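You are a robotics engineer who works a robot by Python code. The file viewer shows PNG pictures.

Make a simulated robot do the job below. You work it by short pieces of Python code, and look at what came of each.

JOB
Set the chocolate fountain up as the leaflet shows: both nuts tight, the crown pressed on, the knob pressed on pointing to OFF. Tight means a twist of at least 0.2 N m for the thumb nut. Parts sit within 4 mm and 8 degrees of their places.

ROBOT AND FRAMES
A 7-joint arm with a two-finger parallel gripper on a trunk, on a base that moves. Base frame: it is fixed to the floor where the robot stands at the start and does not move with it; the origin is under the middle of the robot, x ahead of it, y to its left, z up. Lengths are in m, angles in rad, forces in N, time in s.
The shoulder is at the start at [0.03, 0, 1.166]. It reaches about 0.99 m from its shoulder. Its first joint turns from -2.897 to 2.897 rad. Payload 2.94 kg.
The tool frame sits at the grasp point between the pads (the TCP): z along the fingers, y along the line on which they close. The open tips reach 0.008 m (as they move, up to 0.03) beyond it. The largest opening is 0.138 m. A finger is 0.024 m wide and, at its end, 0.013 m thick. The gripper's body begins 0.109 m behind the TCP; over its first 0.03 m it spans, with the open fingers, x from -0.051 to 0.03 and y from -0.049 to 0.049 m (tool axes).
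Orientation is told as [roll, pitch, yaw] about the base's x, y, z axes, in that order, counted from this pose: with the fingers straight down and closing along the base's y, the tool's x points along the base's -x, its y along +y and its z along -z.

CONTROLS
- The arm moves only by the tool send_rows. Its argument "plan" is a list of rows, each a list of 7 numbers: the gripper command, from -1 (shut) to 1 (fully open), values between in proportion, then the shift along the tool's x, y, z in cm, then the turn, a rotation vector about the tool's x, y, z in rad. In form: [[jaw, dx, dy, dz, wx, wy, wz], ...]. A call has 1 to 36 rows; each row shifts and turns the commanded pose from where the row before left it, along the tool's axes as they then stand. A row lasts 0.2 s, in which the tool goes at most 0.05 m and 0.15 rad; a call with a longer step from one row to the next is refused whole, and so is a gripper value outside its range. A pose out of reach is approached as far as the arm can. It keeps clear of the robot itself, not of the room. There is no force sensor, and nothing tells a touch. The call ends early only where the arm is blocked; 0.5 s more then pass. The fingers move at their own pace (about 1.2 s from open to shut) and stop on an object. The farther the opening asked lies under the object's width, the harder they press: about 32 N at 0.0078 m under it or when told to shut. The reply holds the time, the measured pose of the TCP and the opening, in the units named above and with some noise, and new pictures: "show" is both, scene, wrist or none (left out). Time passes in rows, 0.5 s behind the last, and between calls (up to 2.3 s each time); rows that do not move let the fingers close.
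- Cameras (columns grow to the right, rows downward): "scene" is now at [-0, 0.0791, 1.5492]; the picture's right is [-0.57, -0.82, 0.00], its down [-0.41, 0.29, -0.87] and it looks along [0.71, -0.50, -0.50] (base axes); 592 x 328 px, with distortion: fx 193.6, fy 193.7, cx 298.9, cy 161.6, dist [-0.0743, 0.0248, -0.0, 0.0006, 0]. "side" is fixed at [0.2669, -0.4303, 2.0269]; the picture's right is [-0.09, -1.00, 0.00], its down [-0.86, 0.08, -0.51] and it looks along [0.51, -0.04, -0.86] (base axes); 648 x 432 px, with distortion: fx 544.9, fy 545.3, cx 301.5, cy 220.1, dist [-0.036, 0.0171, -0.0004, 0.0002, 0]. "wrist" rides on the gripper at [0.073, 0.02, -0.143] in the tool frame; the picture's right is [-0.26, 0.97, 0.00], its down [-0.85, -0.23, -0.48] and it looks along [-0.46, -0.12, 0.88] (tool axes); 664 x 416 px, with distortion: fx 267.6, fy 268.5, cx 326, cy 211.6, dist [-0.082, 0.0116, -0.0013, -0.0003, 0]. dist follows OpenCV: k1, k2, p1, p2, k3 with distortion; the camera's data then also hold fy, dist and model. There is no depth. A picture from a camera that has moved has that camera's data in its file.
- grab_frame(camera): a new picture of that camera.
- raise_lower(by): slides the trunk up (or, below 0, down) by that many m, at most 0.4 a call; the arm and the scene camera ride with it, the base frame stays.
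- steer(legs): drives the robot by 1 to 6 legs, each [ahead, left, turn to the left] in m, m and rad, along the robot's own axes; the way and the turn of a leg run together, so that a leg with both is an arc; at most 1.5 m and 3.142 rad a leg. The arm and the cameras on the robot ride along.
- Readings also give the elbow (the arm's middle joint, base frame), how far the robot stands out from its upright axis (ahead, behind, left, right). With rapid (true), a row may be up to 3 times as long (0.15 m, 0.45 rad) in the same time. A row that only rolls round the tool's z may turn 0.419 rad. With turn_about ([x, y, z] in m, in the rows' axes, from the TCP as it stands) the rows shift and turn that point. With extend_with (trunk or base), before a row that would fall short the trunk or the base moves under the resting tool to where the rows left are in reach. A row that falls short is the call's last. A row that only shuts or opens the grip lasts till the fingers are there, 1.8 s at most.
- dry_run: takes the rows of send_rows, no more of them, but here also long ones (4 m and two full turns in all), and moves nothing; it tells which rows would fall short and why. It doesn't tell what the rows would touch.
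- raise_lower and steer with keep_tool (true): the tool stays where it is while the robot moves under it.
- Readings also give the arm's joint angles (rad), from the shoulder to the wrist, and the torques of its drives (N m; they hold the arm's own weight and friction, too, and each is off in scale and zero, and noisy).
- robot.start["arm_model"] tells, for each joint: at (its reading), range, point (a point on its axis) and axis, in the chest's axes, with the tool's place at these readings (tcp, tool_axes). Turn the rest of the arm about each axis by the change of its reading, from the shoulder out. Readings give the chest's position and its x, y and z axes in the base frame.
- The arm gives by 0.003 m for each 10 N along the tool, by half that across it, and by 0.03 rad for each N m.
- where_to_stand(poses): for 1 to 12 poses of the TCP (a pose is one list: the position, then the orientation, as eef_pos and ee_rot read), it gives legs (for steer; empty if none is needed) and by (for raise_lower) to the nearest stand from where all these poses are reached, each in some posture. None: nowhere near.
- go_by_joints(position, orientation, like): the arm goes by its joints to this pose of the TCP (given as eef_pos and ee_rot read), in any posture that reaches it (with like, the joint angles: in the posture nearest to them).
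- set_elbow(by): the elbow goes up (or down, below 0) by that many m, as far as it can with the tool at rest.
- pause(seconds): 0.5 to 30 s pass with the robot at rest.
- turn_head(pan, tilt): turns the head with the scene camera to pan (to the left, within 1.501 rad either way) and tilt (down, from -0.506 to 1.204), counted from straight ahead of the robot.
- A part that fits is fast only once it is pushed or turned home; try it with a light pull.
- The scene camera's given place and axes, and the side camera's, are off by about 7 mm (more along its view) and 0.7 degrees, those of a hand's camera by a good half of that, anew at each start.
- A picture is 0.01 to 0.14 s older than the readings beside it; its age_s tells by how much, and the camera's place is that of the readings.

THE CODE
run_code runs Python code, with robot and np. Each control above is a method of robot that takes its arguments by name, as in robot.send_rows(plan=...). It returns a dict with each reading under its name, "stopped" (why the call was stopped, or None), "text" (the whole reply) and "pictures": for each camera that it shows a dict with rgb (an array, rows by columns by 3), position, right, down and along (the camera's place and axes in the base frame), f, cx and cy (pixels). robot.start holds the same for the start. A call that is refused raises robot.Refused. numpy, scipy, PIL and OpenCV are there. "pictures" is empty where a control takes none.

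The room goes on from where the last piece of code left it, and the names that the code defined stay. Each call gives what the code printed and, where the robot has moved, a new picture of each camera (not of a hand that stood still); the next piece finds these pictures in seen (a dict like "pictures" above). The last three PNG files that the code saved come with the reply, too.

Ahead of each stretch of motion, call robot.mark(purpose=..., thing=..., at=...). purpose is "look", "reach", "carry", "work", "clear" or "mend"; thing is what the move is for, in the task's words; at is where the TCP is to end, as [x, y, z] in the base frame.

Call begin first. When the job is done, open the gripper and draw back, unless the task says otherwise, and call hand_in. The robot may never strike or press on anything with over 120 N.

Request:
begin()

```text
The code runs in /workdir/runs/start0.
t: 0.0
eef_pos: [0.1443, -0.3025, 1.1383]
ee_rot: [-0.001, 0.001, -0.003]
width: 0.1379
joint angles: [-0.372, -0.579, -1.185, 2.122, -0.555, 1.304, -0.585]
joint torques: [0.46, 5.55, 4.67, -7.03, 0.02, 0.04, -0.08]
elbow: [-0.1326, -0.0951, 1.4762]
trunk travel left (down, up): [-0.387, 0.067]
robot x, y, heading: [-0.0031, -0.0059, 0.002]
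stands out: [0.283, 0.283, 0.283, 0.396]
chest position: [0.0003, 0.0007, 1.1662]
chest axes: [[1.0, 0.0, 0.0], [0.0, 1.0, 0.0], [0.0, 0.0, 1.0]]
head pan, tilt: [-0.609, 0.522]
at 0 s; pictures: scene, wrist, side
```

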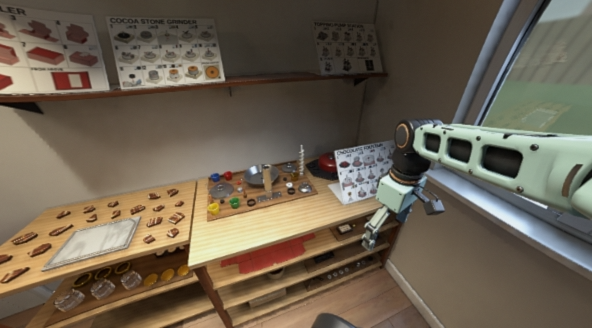

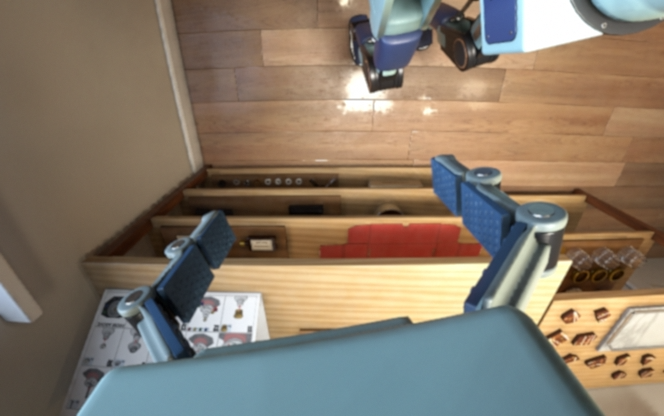

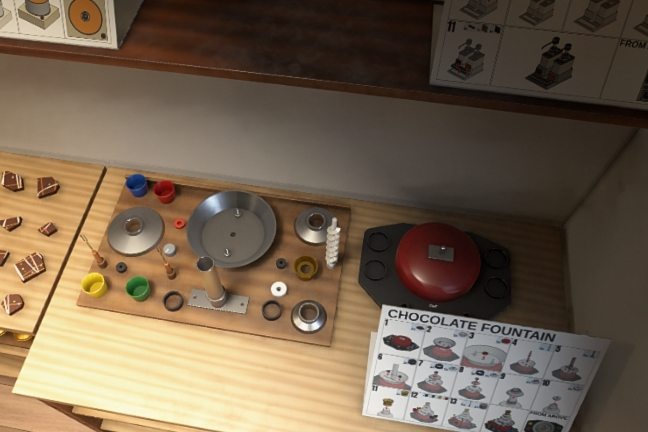

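```python
import cv2, numpy as np
from PIL import Image
print(robot.start.keys())
for k,v in robot.start.items():
    if k!='pictures': print(k, v)
for k,v in robot.start['pictures'].items():
    print(k,{a:b for a,b in v.items() if a!='rgb'})
def save(img,name,box=None,s=1):
    im=Image.fromarray(img)
    if box: im=im.crop(box)
    im=im.resize((int(im.width*s),int(im.height*s)),Image.BICUBIC)
    im.save(name)
P=robot.start['pictures']
save(P['side']['rgb'],'a.png',(350,290,620,432),5)
save(P['side']['rgb'],'b.png',(60,160,360,350),4.5)
save(P['side']['rgb'],'c.png',(340,200,540,330),5)
```

```text
dict_keys(['stopped', 'text', 't', 'eef_pos', 'ee_rot', 'width', 'joint angles', 'joint torques', 'elbow', 'trunk travel left (down, up)', 'robot x, y, heading', 'stands out', 'chest position', 'chest axes', 'head pan, tilt', 'pictures', 'arm_model'])
stopped None
text t: 0.0
eef_pos: [0.1443, -0.3025, 1.1383]
ee_rot: [-0.001, 0.001, -0.003]
width: 0.1379
joint angles: [-0.372, -0.579, -1.185, 2.122, -0.555, 1.304, -0.585]
joint torques: [0.46, 5.55, 4.67, -7.03, 0.02, 0.04, -0.08]
elbow: [-0.1326, -0.0951, 1.4762]
trunk travel left (down, up): [-0.387, 0.067]
robot x, y, heading: [-0.0031, -0.0059, 0.002]
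stands out: [0.283, 0.283, 0.283, 0.396]
chest position: [0.0003, 0.0007, 1.1662]
chest axes: [[1.0, 0.0, 0.0], [0.0, 1.0, 0.0], [0.0, 0.0, 1.0]]
head pan, tilt: [-0.609, 0.522]
t 0.0
eef_pos [0.1443, -0.3025, 1.1383]
ee_rot [-0.001, 0.001, -0.003]
width 0.1379
joint angles [-0.372, -0.579, -1.185, 2.122, -0.555, 1.304, -0.585]
joint torques [0.46, 5.55, 4.67, -7.03, 0.02, 0.04, -0.08]
elbow [-0.1326, -0.0951, 1.4762]
trunk travel left (down, up) [-0.387, 0.067]
robot x, y, heading [-0.0031, -0.0059, 0.002]
stands out [0.283, 0.283, 0.283, 0.396]
chest position [0.0003, 0.0007, 1.1662]
chest axes [[1.0, 0.0, 0.0], [0.0, 1.0, 0.0], [0.0, 0.0, 1.0]]
head pan, tilt [-0.609, 0.522]
arm_model {'at': [-0.37123, -0.57997, -1.18543, 2.12302, -0.55467, 1.30411, -0.58538], 'range': [[-2.86234, 2.86234], [-1.46608, 2.05949], [-2.56563, 2.56563], [0.03491, 2.56563], [-2.86234, 2.86234], [-2.00713, 2.00713], [-3.00197, 3.00197]], 'point': [[0.03, 0.0, -0.14], [0.03, 0.0, 0.0], [-0.0251, -0.0215, 0.0903], [-0.1323, -0.0972, 0.3082], [-0.0459, -0.1762, 0.3067], [0.1453, -0.3033, 0.2441], [0.1453, -0.3033, 0.1741]], 'axis': [[0.0, 0.0, -1.0], [-0.3627, 0.9319, 0.0], [-0.5107, -0.1988, 0.8365], [0.586, 0.6315, 0.5078], [0.8035, -0.5338, -0.2634], [0.5533, 0.833, -0.0004], [0.0, -0.0004, -1.0]], 'slides': [False, False, False, False, False, False, False], 'tcp': [0.1453, -0.3034, -0.0279], 'tool_axes': [[-1.0, 0.0009, 0.0], [0.0009, 1.0, -0.0004], [0.0, -0.0004, -1.0]]}
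scene {'position': array([-0.    ,  0.0791,  1.5492]), 'right': array([-0.5728, -0.8197,  0.    ]), 'down': array([-0.408 ,  0.2851, -0.8673]), 'along': array([ 0.711 , -0.4968, -0.4977]), 'f': 193.6, 'cx': 298.9, 'cy': 161.6, 'fy': 193.7, 'dist': array([-0.0743,  0.0248, -0.    ,  0.0006,  0.    ]), 'model': 'radial', 'age_s': 0.091}
wrist {'position': array([ 0.0722, -0.2833,  1.2814]), 'right': array([ 0.2628,  0.9648, -0.0016]), 'down': array([ 0.8487, -0.2304,  0.4761]), 'along': array([ 0.459 , -0.1265, -0.8793]), 'f': 267.6, 'cx': 326.0, 'cy': 211.6, 'fy': 268.5, 'dist': array([-0.082 ,  0.0116, -0.0013, -0.0003,  0.    ]), 'model': 'radial', 'age_s': 0.086}
side {'position': array([ 0.2669, -0.4303,  2.0269]), 'right': array([-0.088 , -0.9961,  0.    ]), 'down': array([-0.856 ,  0.0757, -0.5114]), 'along': array([ 0.5094, -0.045 , -0.8594]), 'f': 544.9, 'cx': 301.5, 'cy': 220.1, 'fy': 545.3, 'dist': array([-0.036 ,  0.0171, -0.0004,  0.0002,  0.    ]), 'model': 'radial', 'age_s': 0.089}
at 0 s; pictures: a.png, b.png, c.png
```

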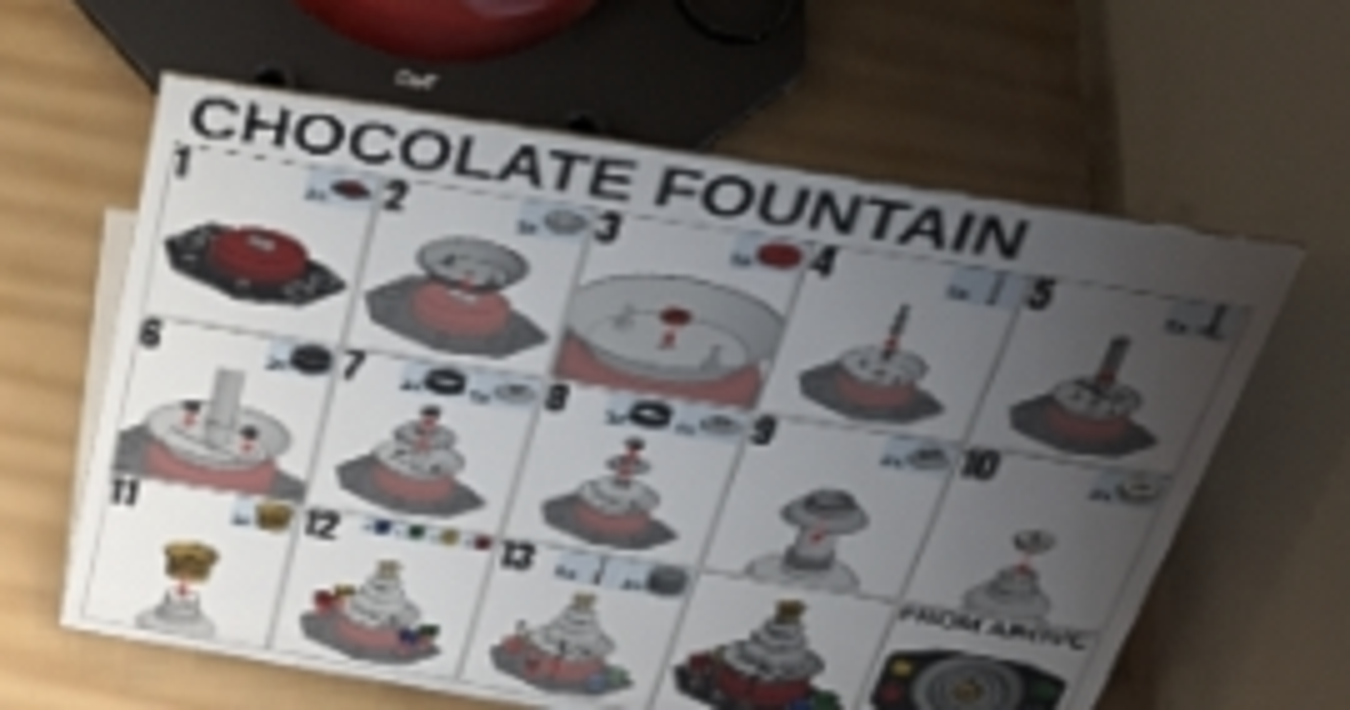

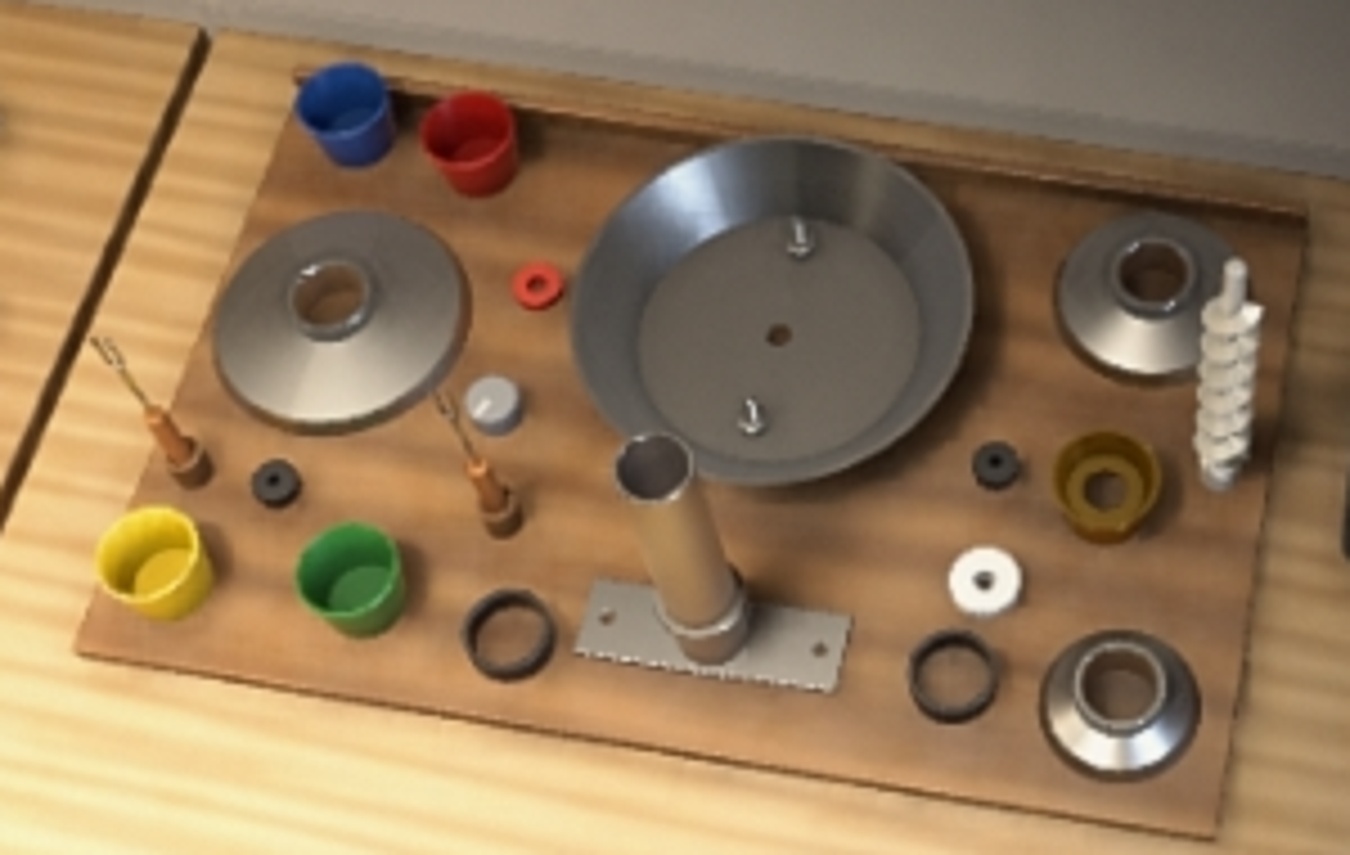

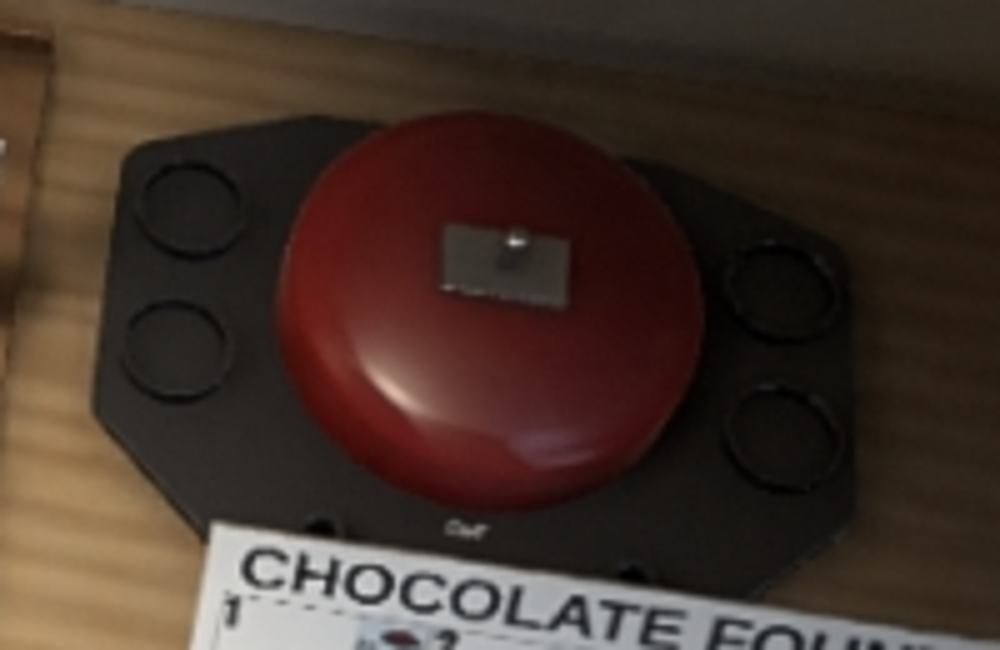

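```python
import time
def grab(cam):
    r=robot.grab_frame(camera=cam); return r['pictures'][cam]
def avg(cam,n=8):
    ps=[grab(cam) for _ in range(n)]
    p=dict(ps[-1]); p['rgbf']=np.mean([q['rgb'].astype(np.float32) for q in ps],0); p['rgb']=np.clip(p['rgbf']+.5,0,255).astype(np.uint8)
    return p
def K(p): return np.array([[p['f'],0,p['cx']],[0,p.get('fy',p['f']),p['cy']],[0,0,1.]])
def Rm(p):
    R=np.array([p['right'],p['down'],p['along']],float).T
    U,_,Vt=np.linalg.svd(R); return U@Vt
def ray(p,uv):
    uv=np.array(uv,float).reshape(-1,1,2)
    n=cv2.undistortPointsIter(uv,K(p),np.array(p['dist'],float),None,None,(3,60,1e-10)).reshape(-1,2)
    d=np.c_[n,np.ones(len(n))]@Rm(p).T
    d/=np.linalg.norm(d,axis=1)[:,None]
    return d
def onz(p,uv,z):
    d=ray(p,uv); o=np.array(p['position']); r=o+d*((z-o[2])/d[:,2])[:,None]
    return r[0] if len(r)==1 else r
def proj(p,X):
    X=np.array(X,float).reshape(-1,3); c=(X-p['position'])@Rm(p)
    uv,_=cv2.projectPoints(c,np.zeros(3),np.zeros(3),K(p),np.array(p['dist'],float)); uv=uv.reshape(-1,2)
    return uv[0] if len(uv)==1 else uv
def tri(*obs):
    A=np.zeros((3,3));b=np.zeros(3)
    for p,uv in obs:
        d=ray(p,uv)[0]; M=np.eye(3)-np.outer(d,d); A+=M; b+=M@p['position']
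    X=np.linalg.solve(A,b)
    return X,[np.round(proj(p,X)-uv,1) for p,uv in obs]
np.set_printoptions(precision=4,suppress=True,linewidth=150)
S0=avg('side',12); C0=avg('scene',12); W0=avg('wrist',6)
def crop(p,name,box,s,gain=1.0,gamma=1.0,grid=0):
    img=p['rgbf'] if 'rgbf' in p else p['rgb'].astype(np.float32)
    x0,y0,x1,y1=box
    M=np.array([[s,0,(-x0+.5)*s-.5],[0,s,(-y0+.5)*s-.5]],float)
    im=cv2.warpAffine(img,M,(int((x1-x0)*s),int((y1-y0)*s)),flags=cv2.INTER_CUBIC)
    im=np.clip(255*(np.clip(im*gain/255,0,1))**gamma,0,255).astype(np.uint8)
    im=np.ascontiguousarray(im)
    if grid:
        for x in range(int(np.ceil(x0/grid)*grid),x1,grid):
            X=int((x-x0+.5)*s); cv2.line(im,(X,0),(X,8),(255,255,0),1); cv2.putText(im,str(x),(X-12,20),0,.4,(255,255,0),1)
            for y in range(int(np.ceil(y0/grid)*grid),y1,grid):
                Y=int((y-y0+.5)*s); cv2.circle(im,(X,Y),1,(0,255,255),-1)
        for y in range(int(np.ceil(y0/grid)*grid),y1,grid):
            Y=int((y-y0+.5)*s); cv2.line(im,(0,Y),(8,Y),(255,255,0),1); cv2.putText(im,str(y),(10,Y+4),0,.4,(255,255,0),1)
    if name: Image.fromarray(im).save(name)
    return im
crop(S0,'a.png',(355,300,615,432),6,gamma=.7)
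crop(C0,'b.png',(190,130,410,230),7,grid=10)
crop(S0,'c.png',(0,140,648,432),2.4,grid=20)
```

```text
at 0 s; pictures: a.png, b.png, c.png
```

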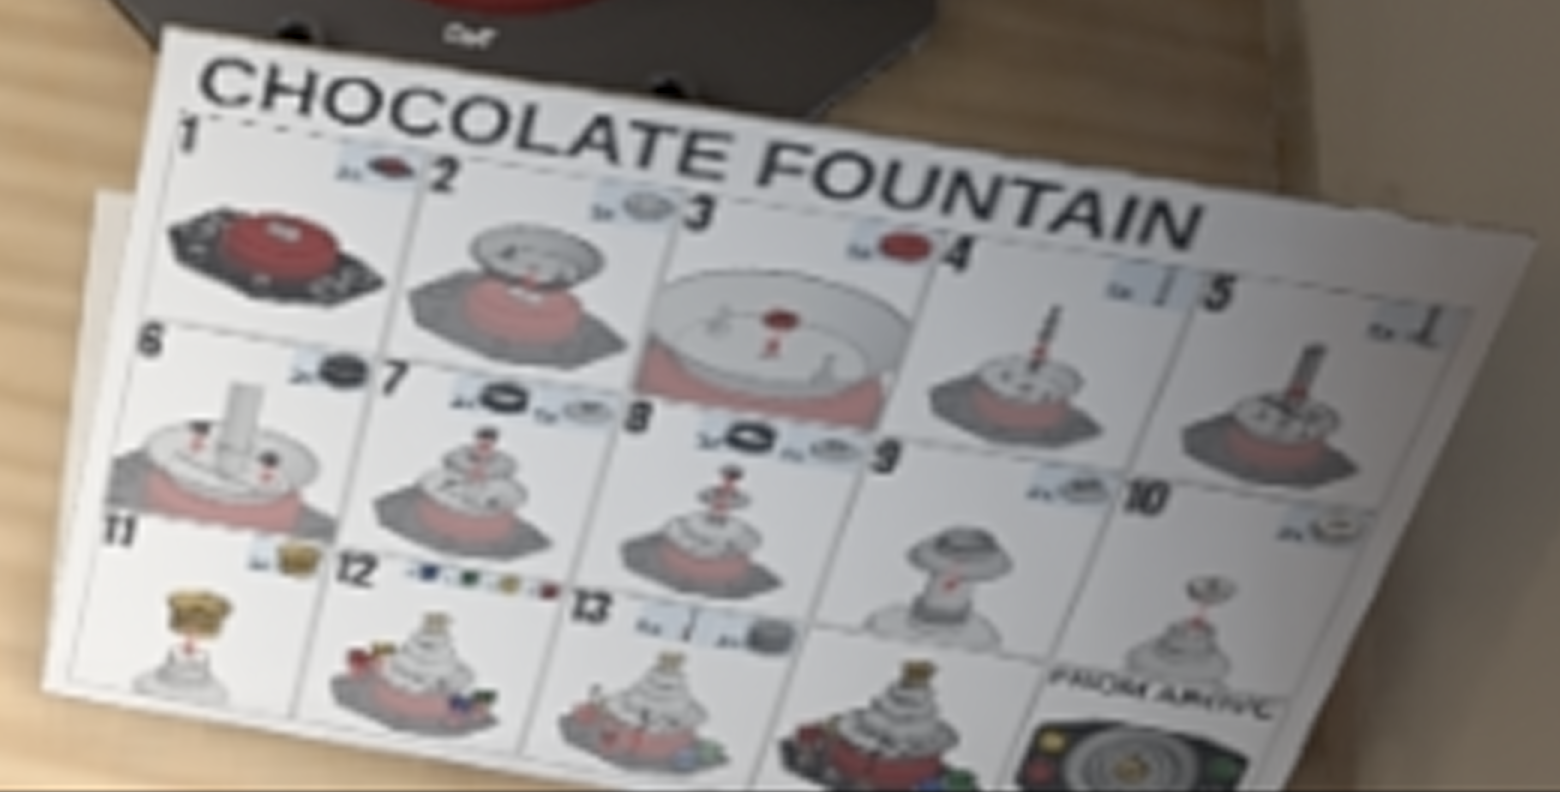

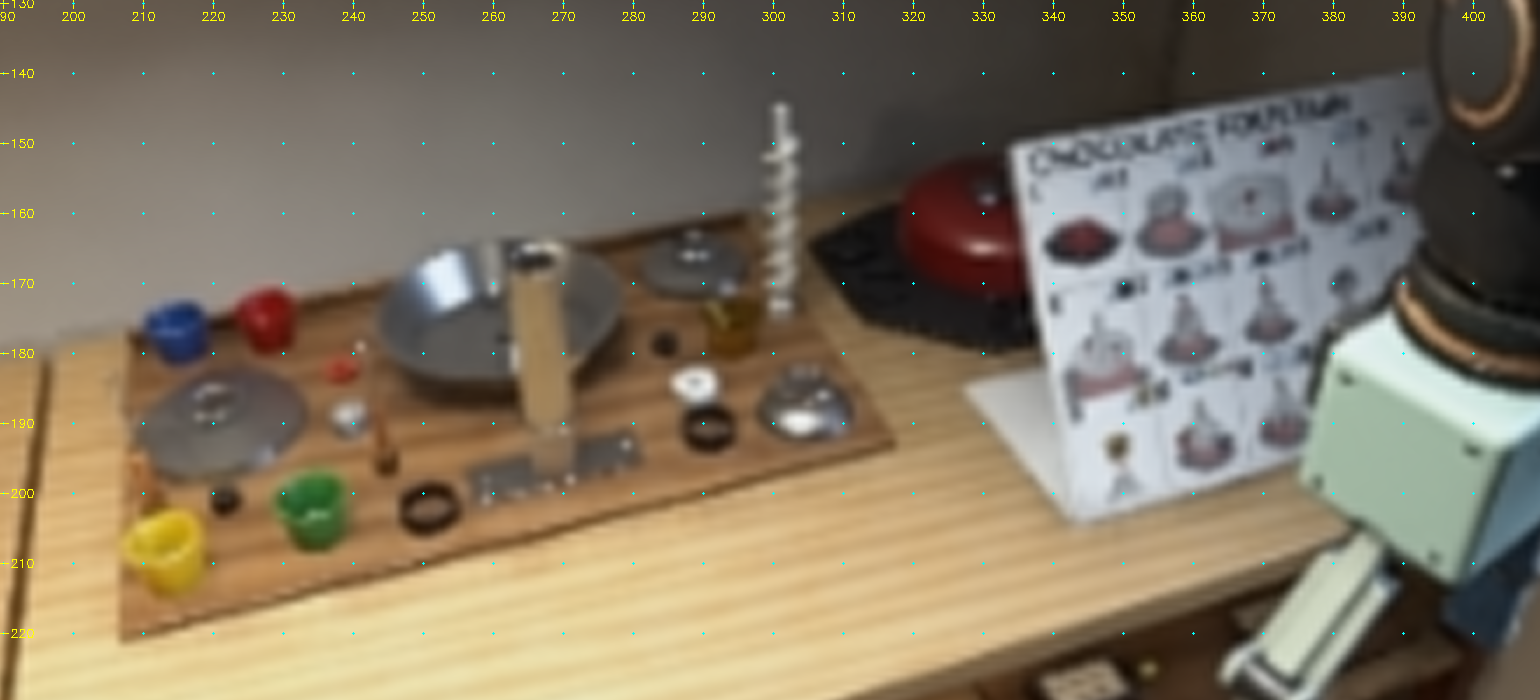

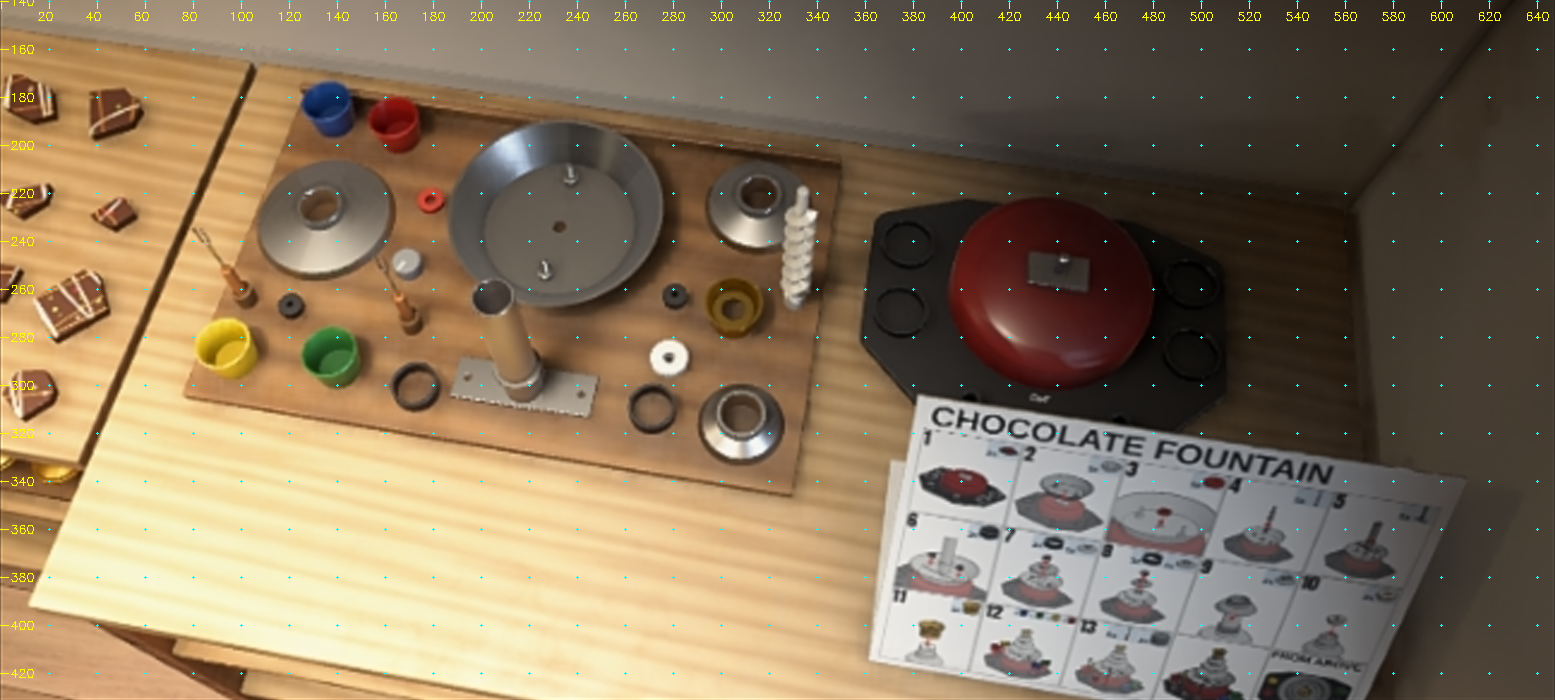

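```python
pts={'trayFL':((206.7,221),(76,304.5)),'trayFR':((317.5,193),(329.5,345)),'augertop':((301,144.7),(334,218)),'tubetop':((266,166.5),(204.7,263)),
'seal':((238.3,182.3),(179,223)),'white':((288.7,184.3),(278.3,288.3)),'leafTL':((333.5,150),(382,304)),'leafBL':((343,204),(362,414)),'nut1':((221.8,201),(120.6,266.8)),'ring1':((250.8,202),(172.6,300.5)),'spindle':((331,155.5),(442.6,247.5)),'footback':((327.5,184.5),(370.5,331.5)),'tabBL':((196,181),(106,167))}
for k,(a,b) in pts.items(): print(k,*tri((C0,a),(S0,b)))
for z in [.74]:
    print(onz(S0,[(12,391),(240,432),(565,222),(106,167),(590,400)],z))
save(C0['rgb'],'a.png',None,2.5); save(W0['rgb'],'b.png',None,2)
```

```text
trayFL [0.7998 0.0656 0.8273] [array([1.7, 0.6]), array([-3.1, -2. ])]
trayFR [ 0.6528 -0.5206  0.8314] [array([1.7, 0.6]), array([-3.2, -3.4])]
augertop [ 0.8495 -0.5419  1.0577] [array([1.7, 0.6]), array([-3.7, -3.4])]
tubetop [ 0.7784 -0.2709  1.0353] [array([1.7, 0.7]), array([-3.5, -2.9])]
seal [ 0.9947 -0.1742  0.8461] [array([1.8, 0.7]), array([-3.8, -2.8])]
white [ 0.792  -0.4135  0.854 ] [array([1.8, 0.7]), array([-3.7, -3.4])]
leafTL [ 0.6397 -0.6043  1.0908] [array([2. , 0.6]), array([-4.2, -4.4])]
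leafBL [ 0.4981 -0.5718  0.8343] [array([2.1, 0.6]), array([-3.6, -4.4])]
nut1 [ 0.8818 -0.0379  0.8458] [array([1.7, 0.6]), array([-3.3, -2.3])]
ring1 [ 0.7844 -0.1662  0.8459] [array([1.8, 0.7]), array([-3.4, -2.8])]
spindle [ 0.8398 -0.8     0.9094] [array([2.1, 0.6]), array([-4.9, -4.7])]
footback [ 0.6734 -0.6164  0.8392] [array([1.6, 0.5]), array([-3.2, -3.4])]
tabBL [1.2134 0.0417 0.8136] [array([1.9, 0.7]), array([-4.1, -2.5])]
[[ 0.626   0.218   0.74  ]
 [ 0.4913 -0.3116  0.74  ]
 [ 0.9594 -1.2222  0.74  ]
 [ 1.2604  0.0574  0.74  ]
 [ 0.4872 -1.1215  0.74  ]]
at 0 s; pictures: a.png, b.png
```

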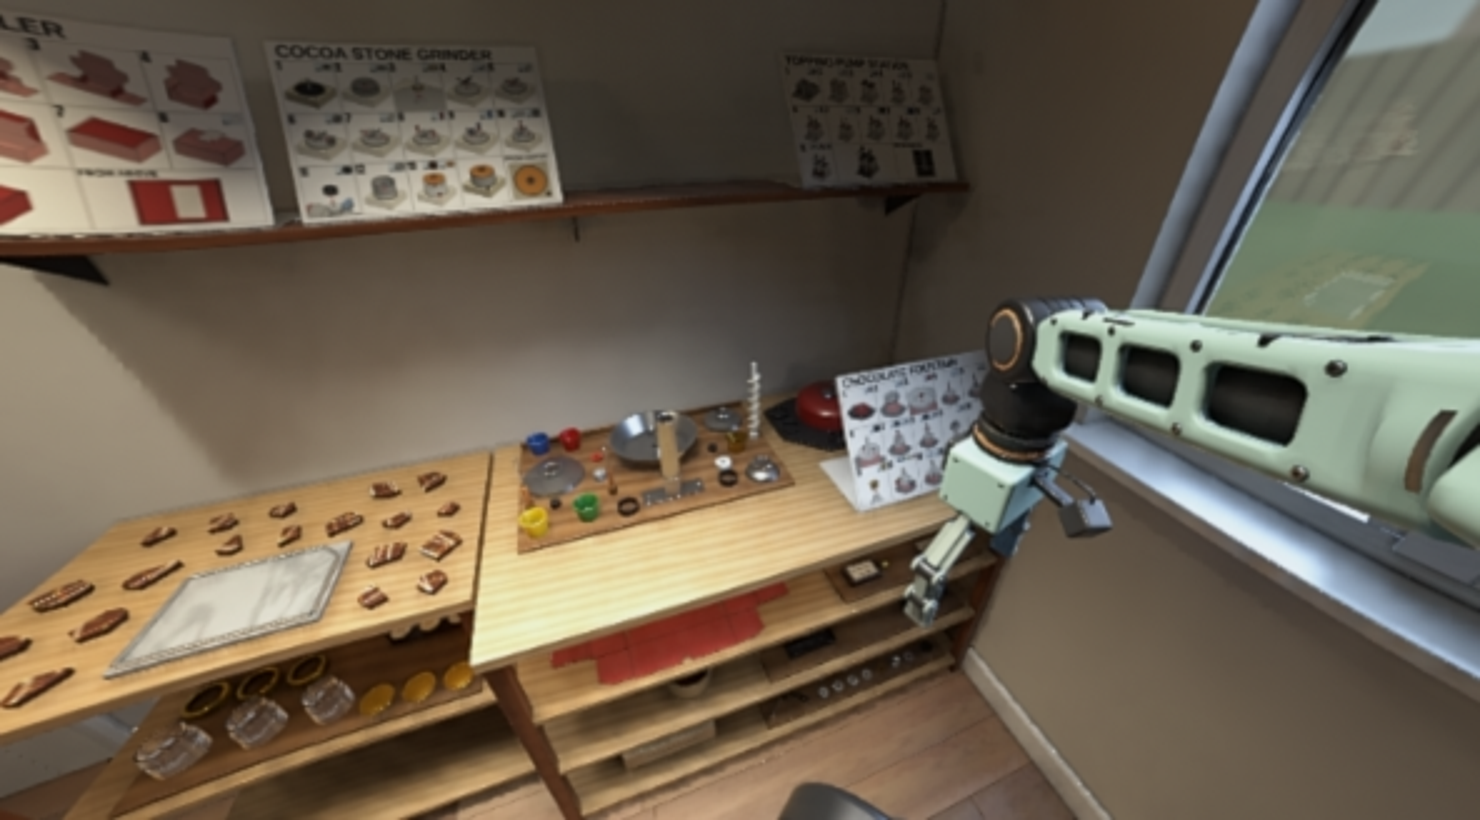

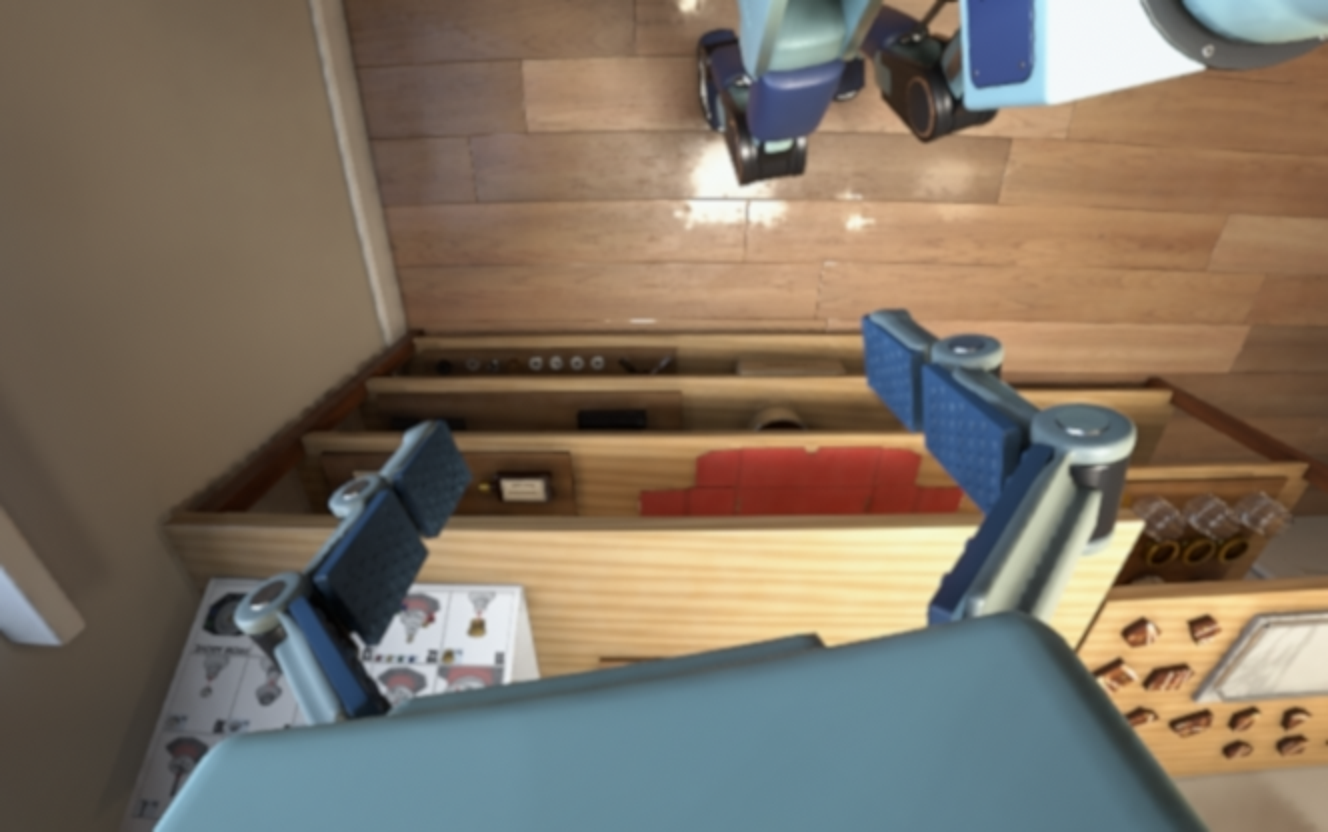

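```python
print('edge side',onz(S0,[(12,391),(240,427),(106,167),(565,222)],.83))
print('edge wrist',onz(W0,[(84,263),(572,261)],.83))
print('edge scene',onz(C0,[(188.5,266.5),(370,212)],.83))
print('leaf wrist',onz(W0,[(105,290),(262,293.5)],.835))
print(tri((S0,(12,391)),(W0,(572,261))), tri((S0,(362,414)),(W0,(262,293.5))),tri((C0,(343,204)),(W0,(262,293.5))),tri((C0,(188.5,266.5)),(W0,(572,261))))
for z in (0,.1,.15): print('low shelf',z,onz(W0,[(206,167),(425,167)],z))
for pose in ([.84,-.8,.93,0,0,-.245],[.84,-.8,1.15,0,0,-.245],[.84,-.8,1.3,0,0,-.245],[.84,-.8,.93,0,-.5,-.245],[.84,-.8,1.3,0,-.5,-.245],[1.07,-.07,.87,0,0,-.245]):
    r=robot.where_to_stand(poses=[pose]); print(pose,r['text'])
```

```text
edge side [[ 0.6009  0.1727  0.83  ]
 [ 0.4856 -0.3202  0.83  ]
 [ 1.191   0.0233  0.83  ]
 [ 0.911  -1.1668  0.83  ]]
edge wrist [[ 0.292  -0.9273  0.83  ]
 [ 0.5831  0.1673  0.83  ]]
edge scene [[ 0.5986  0.1891  0.83  ]
 [ 0.3861 -0.6403  0.83  ]]
leaf wrist [[ 0.374  -0.9255  0.835 ]
 [ 0.4735 -0.5465  0.835 ]]
(array([0.6055, 0.1846, 0.8105]), [array([-1. ,  0.5]), array([-0.9,  0.3])]) (array([ 0.4998, -0.5746,  0.8003]), [array([-3.8, -2. ]), array([-3.6, -0.9])]) (array([ 0.5038, -0.566 ,  0.8197]), [array([0.2, 2.5]), array([-1.4,  5.5])]) (array([0.6158, 0.1935, 0.8048]), [array([0. , 0.8]), array([0. , 1.2])])
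low shelf 0 [[ 0.3337 -0.989   0.    ]
 [ 0.626   0.0825  0.    ]]
low shelf 0.1 [[ 0.3133 -0.9339  0.1   ]
 [ 0.5827  0.0539  0.1   ]]
low shelf 0.15 [[ 0.3031 -0.9064  0.15  ]
 [ 0.5611  0.0397  0.15  ]]
[0.84, -0.8, 0.93, 0, 0, -0.245] legs: None
by: None
[0.84, -0.8, 1.15, 0, 0, -0.245] legs: None
by: None
[0.84, -0.8, 1.3, 0, 0, -0.245] legs: None
by: None
[0.84, -0.8, 0.93, 0, -0.5, -0.245] legs: [[0.15, -0.45, 0.0]]
by: 0.0
[0.84, -0.8, 1.3, 0, -0.5, -0.245] legs: None
by: None
[1.07, -0.07, 0.87, 0, 0, -0.245] legs: None
by: None
at 0 s; pictures: scene, wrist, side
```

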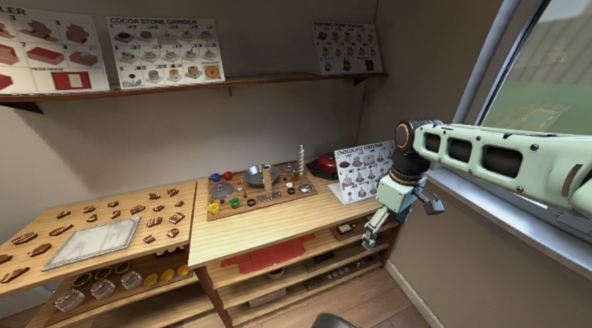

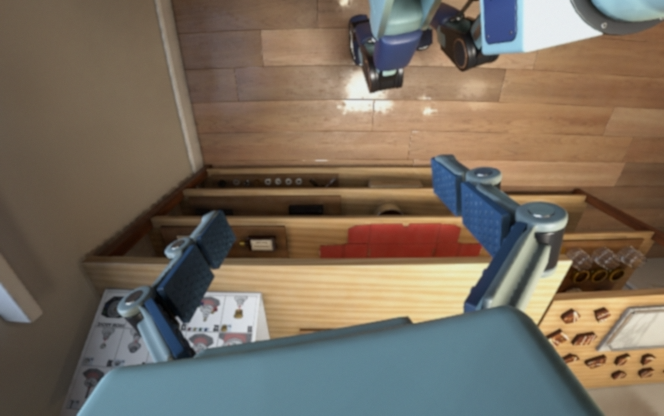

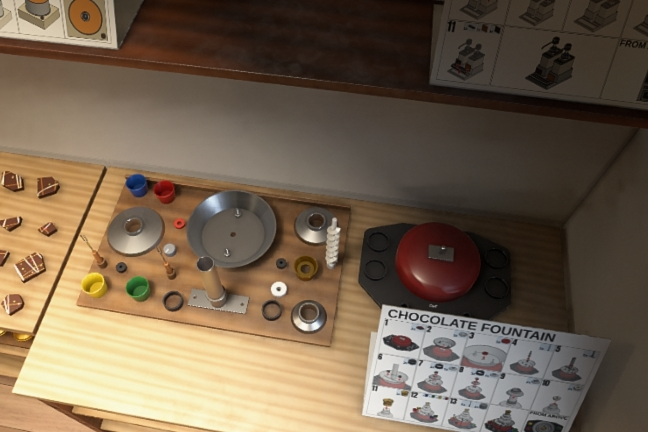

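```python
from scipy.spatial.transform import Rotation as Rot, Slerp
from scipy.optimize import least_squares
r=robot.grab_frame(camera='wrist'); print(r.keys()); print(r['text'])
ps=[robot.grab_frame(camera='wrist') for _ in range(10)]
print(np.std([p['pictures']['wrist']['position'] for p in ps],0),np.std([p['pictures']['wrist']['along'] for p in ps],0))
if 'eef_pos' in r:
    for k in ['eef_pos','ee_rot','width','joint angles','joint torques','chest position','robot x, y, heading']:
        if k in r: print(k,np.mean([p[k] for p in ps],0),np.std([p[k] for p in ps],0))
crop(S0,'a.png',(0,0,648,220),2.4,gamma=.6,grid=20)
crop(C0,'b.png',(90,0,410,130),5,gamma=.6,grid=10)
```

```text
dict_keys(['stopped', 'text', 'taken', 'pictures'])
taken
[0. 0. 0.] [0. 0. 0.]
at 0 s; pictures: a.png, b.png
```

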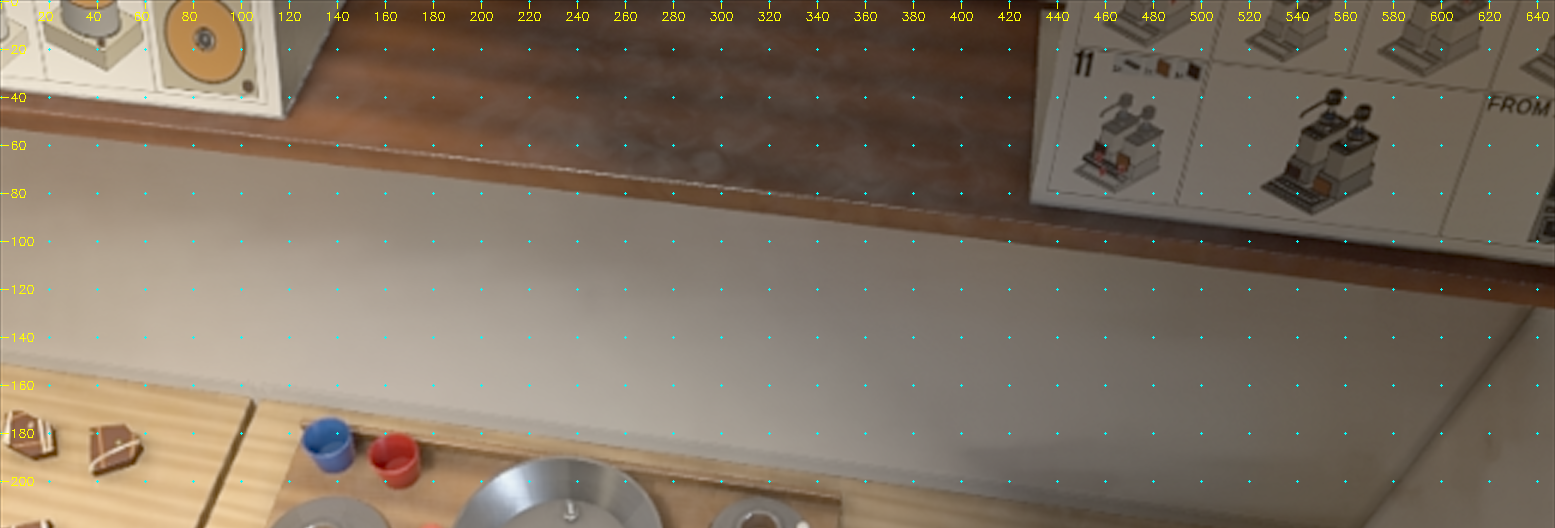

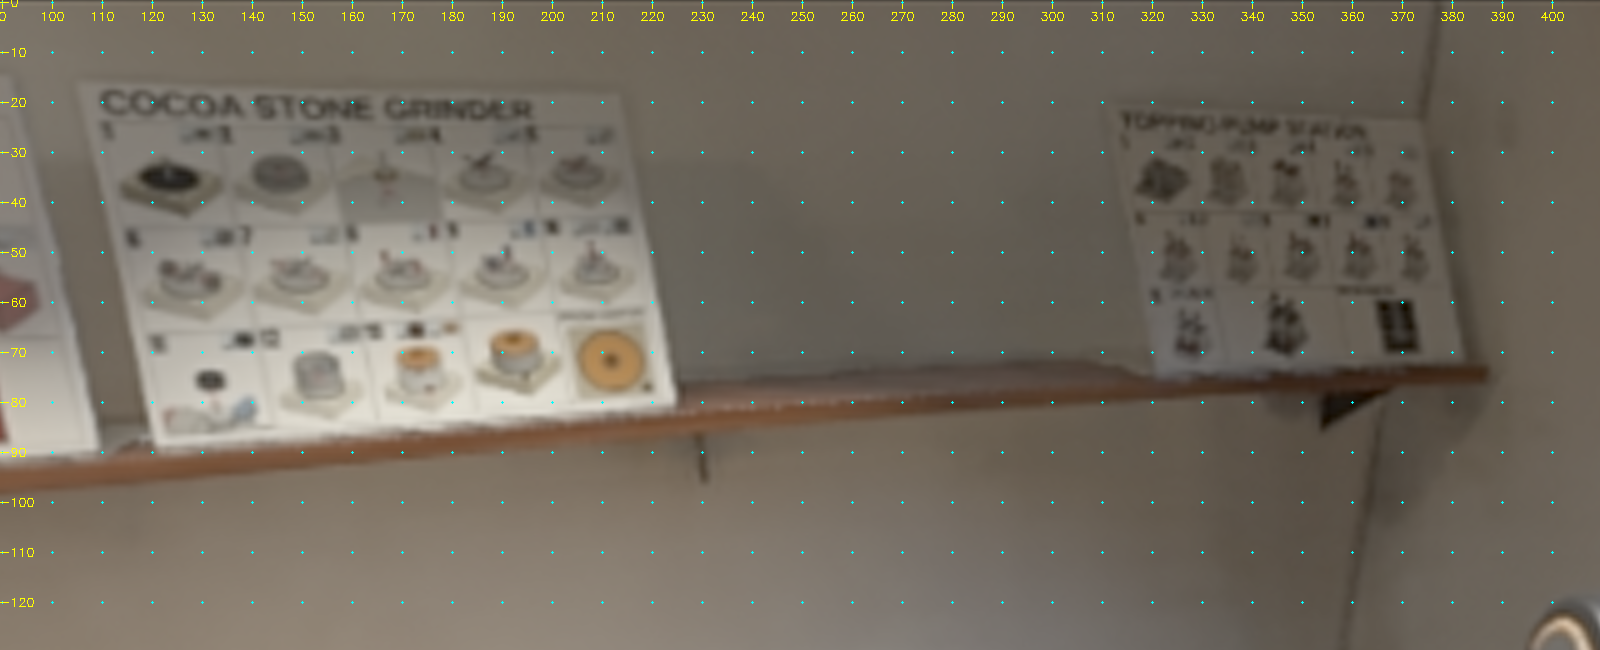

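```python
TH=-0.245
def Rz(a): return Rot.from_euler('z',a).as_matrix()
def T2W(p): return np.array(p,float)@Rz(TH).T
def W2T(p): return np.array(p,float)@Rz(TH)
for a,b in [((225,80.5),(118.5,48.5)),((320.5,75),(429,85))]:
    X,e=tri((C0,a),(S0,b)); print(X,W2T(X),e)
AM=robot.start['arm_model']
AT=np.array(AM['at']);RNG=np.array(AM['range']);PT=np.array(AM['point']);AX=np.array(AM['axis']);AX/=np.linalg.norm(AX,axis=1)[:,None]
TCP0=np.array(AM['tcp']);TA0=np.array(AM['tool_axes']).T
def rod(a,t):
    Kx=np.array([[0,-a[2],a[1]],[a[2],0,-a[0]],[-a[1],a[0],0]]); return np.eye(3)+np.sin(t)*Kx+(1-np.cos(t))*Kx@Kx
def fk(q,full=False):
    R=np.eye(3);t=np.zeros(3);pts=[];axs=[]
    for i in range(7):
        pts.append(R@PT[i]+t);axs.append(R@AX[i])
        Ri=rod(AX[i],q[i]-AT[i]); t=R@(PT[i]-Ri@PT[i])+t; R=R@Ri
    if full: return R@TCP0+t,R@TA0,np.array(pts),np.array(axs)
    return R@TCP0+t,R@TA0
R0=np.diag([-1.,1,-1])
def rpy2R(e): return Rot.from_euler('xyz',e).as_matrix()@R0
def R2rpy(R): return Rot.from_matrix(R@R0).as_euler('xyz')
p,R,pp,aa=fk(np.zeros(7),True); print(p,R,pp,aa)
for q4 in [.035,.1,.2,.3,.4,.5,.7,1.0]:
    p,R,pp,aa=fk([0,0,0,q4,0,0,0],True); print(q4,np.linalg.norm(pp[5]-pp[1]))
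for k,(a,b) in pts.items(): print(k,W2T(tri((C0,a),(S0,b))[0]))
print(robot.dry_run(plan=[[1,0,0,-5,0,0,0]]))
```

```text
[ 0.969  -0.1908  1.432 ] [0.9863 0.0499 1.432 ] [array([2.2, 1.4]), array([-6.3, -4.2])]
[ 0.8412 -0.6628  1.4391] [ 0.9769 -0.439   1.4391] [array([2. , 0.8]), array([-5.8, -5.2])]
[ 0.0299 -0.0001  0.982 ] [[ 1.      0.0001 -0.0001]
 [-0.0001  1.      0.    ]
 [ 0.0001 -0.      1.    ]] [[ 0.03    0.     -0.14  ]
 [ 0.03    0.      0.    ]
 [ 0.03   -0.0001  0.1079]
 [ 0.0642 -0.      0.36  ]
 [ 0.03   -0.      0.472 ]
 [ 0.0299 -0.0001  0.71  ]
 [ 0.0299 -0.0001  0.78  ]] [[ 0.      0.     -1.    ]
 [ 0.0001  1.      0.    ]
 [-0.     -0.      1.    ]
 [ 0.      1.     -0.    ]
 [-0.      0.      1.    ]
 [ 0.0001  1.      0.    ]
 [-0.0001  0.      1.    ]]
0.035 0.7110582356637659
0.1 0.7125025111848644
0.2 0.7132550677508177
0.3 0.7122252082998297
0.4 0.7094155084680586
0.5 0.7048329952445394
0.7 0.6903997776664602
1.0 0.6558826486235764
trayFL [0.76   0.2576 0.8273]
trayFR [ 0.7596 -0.3468  0.8314]
augertop [ 0.9555 -0.3197  1.0577]
tubetop [ 0.8208 -0.074   1.0353]
seal [1.0073 0.0722 0.8461]
white [ 0.8687 -0.2091  0.854 ]
leafTL [ 0.7672 -0.4311  1.0908]
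leafBL [ 0.6219 -0.4339  0.8343]
nut1 [0.8647 0.1772 0.8458]
ring1 [0.8013 0.029  0.8459]
spindle [ 1.0088 -0.5724  0.9094]
footback [ 0.8028 -0.4347  0.8392]
tabBL [1.1671 0.3348 0.8136]
{'stopped': None, 'text': 'every row is in reach', 'every row is in reach': '', 'pictures': {}}
at 0 s; pictures: scene, wrist, side
```

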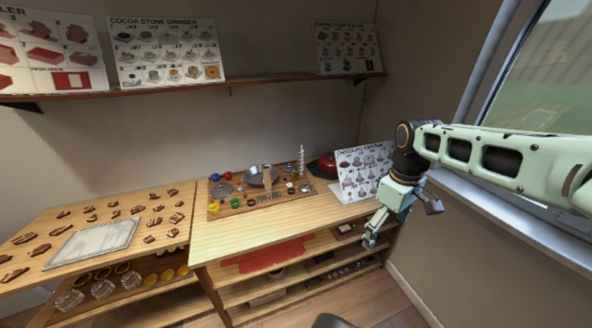

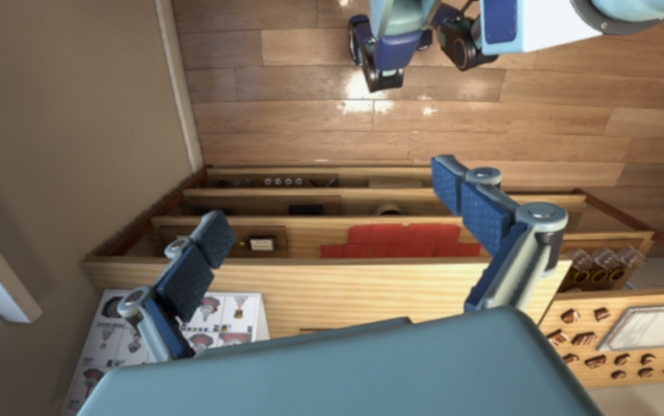

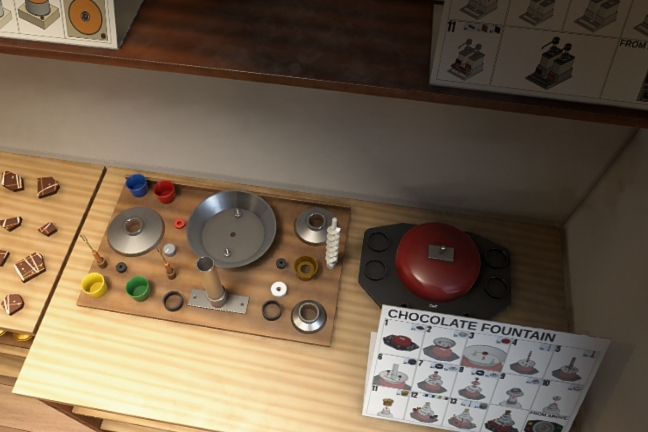

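```python
LOG=[]; OBS={'S0':S0,'C0':C0,'W0':W0}
ST={'r':robot.start}
W0['tool']=(np.array(robot.start['eef_pos']),rpy2R(robot.start['ee_rot']))
def meas(r=None):
    r=r or ST['r']; return np.array(r['eef_pos']),rpy2R(r['ee_rot'])
def took(r,sync=False):
    ST['r']=r; LOG.append({k:v for k,v in r.items() if k!='pictures'})
    if sync: ST['p'],ST['R']=meas(r)
    return r
def rep(r=None):
    r=r or ST['r']; p,R=meas(r)
    e=W2T(p-ST['p'])*1e3; er=W2T(Rot.from_matrix(R@ST['R'].T).as_rotvec())
    print('t',r['t'],'stopped',r['stopped'],'tcp(T)',W2T(p),'err mm',e.round(1),'rad',er.round(3),'w',r['width'],'\n  q',r['joint angles'],'tau',r['joint torques'],'chest',W2T(r['chest position']),'elbow',W2T(r['elbow']))
def base_now():
    r=ST['r']; c=np.array(r['chest position']); a=r['chest axes'][0]; return c,np.arctan2(a[1],a[0])
def drive(u,v,head=TH,keep=False):
    c,h=base_now(); d=T2W([u,v,0])-c; d[2]=0; th=head-h
    l=Rz(-(h+th/2))@d/np.sinc(th/2/np.pi)
    kw={'keep_tool':True} if keep else {}
    r=took(robot.steer(legs=[[float(l[0]),float(l[1]),float(th)]],**kw),True); rep(); print('  base',r['robot x, y, heading'],'head',base_now()[1],r['stands out']); return r
def snap(name,cams=('wrist',),n=4):
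    for c in cams:
        p=avg(c,n); p['cam']=c; p['tool']=meas(); p['cmd']=(ST['p'].copy(),ST['R'].copy()); p['width']=ST['r']['width']; p['read']=LOG[-1]
        OBS[{'wrist':'W','side':'S','scene':'C'}[c]+name]=p
ST['p'],ST['R']=meas()
robot.mark(purpose='reach',thing='bowl',at=list(T2W([.38,-.57,1.138])))
r=drive(.225,-.27)
print(r['text'])
snap('1',('wrist','scene'))
```

```text
t 3.0 stopped None tcp(T) [ 0.369  -0.5772  1.1383] err mm [0. 0. 0.] rad [0. 0. 0.] w 0.1379 
  q [-0.372, -0.579, -1.187, 2.122, -0.553, 1.306, -0.586] tau [0.29, 5.75, 4.78, -7.04, 0.08, 0.17, -0.12] chest [ 0.2243 -0.2729  1.1662] elbow [ 0.0902 -0.3712  1.4753]
  base [0.1505, -0.3206, -0.243] head -0.24534244939849847 [0.283, 0.283, 0.283, 0.397]
t: 3.0
eef_pos: [0.218, -0.6495, 1.1383]
ee_rot: [0.001, 0.0, -0.246]
width: 0.1379
joint angles: [-0.372, -0.579, -1.187, 2.122, -0.553, 1.306, -0.586]
joint torques: [0.29, 5.75, 4.78, -7.04, 0.08, 0.17, -0.12]
elbow: [-0.0025, -0.382, 1.4753]
trunk travel left (down, up): [-0.387, 0.067]
robot x, y, heading: [0.1505, -0.3206, -0.243]
stands out: [0.283, 0.283, 0.283, 0.397]
chest position: [0.1514, -0.3192, 1.1662]
chest axes: [[0.9701, -0.2429, -0.0005], [0.2429, 0.9701, 0.001], [0.0002, -0.001, 1.0]]
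head pan, tilt: [-0.611, 0.522]
at 3 s; pictures: scene, wrist, side
```

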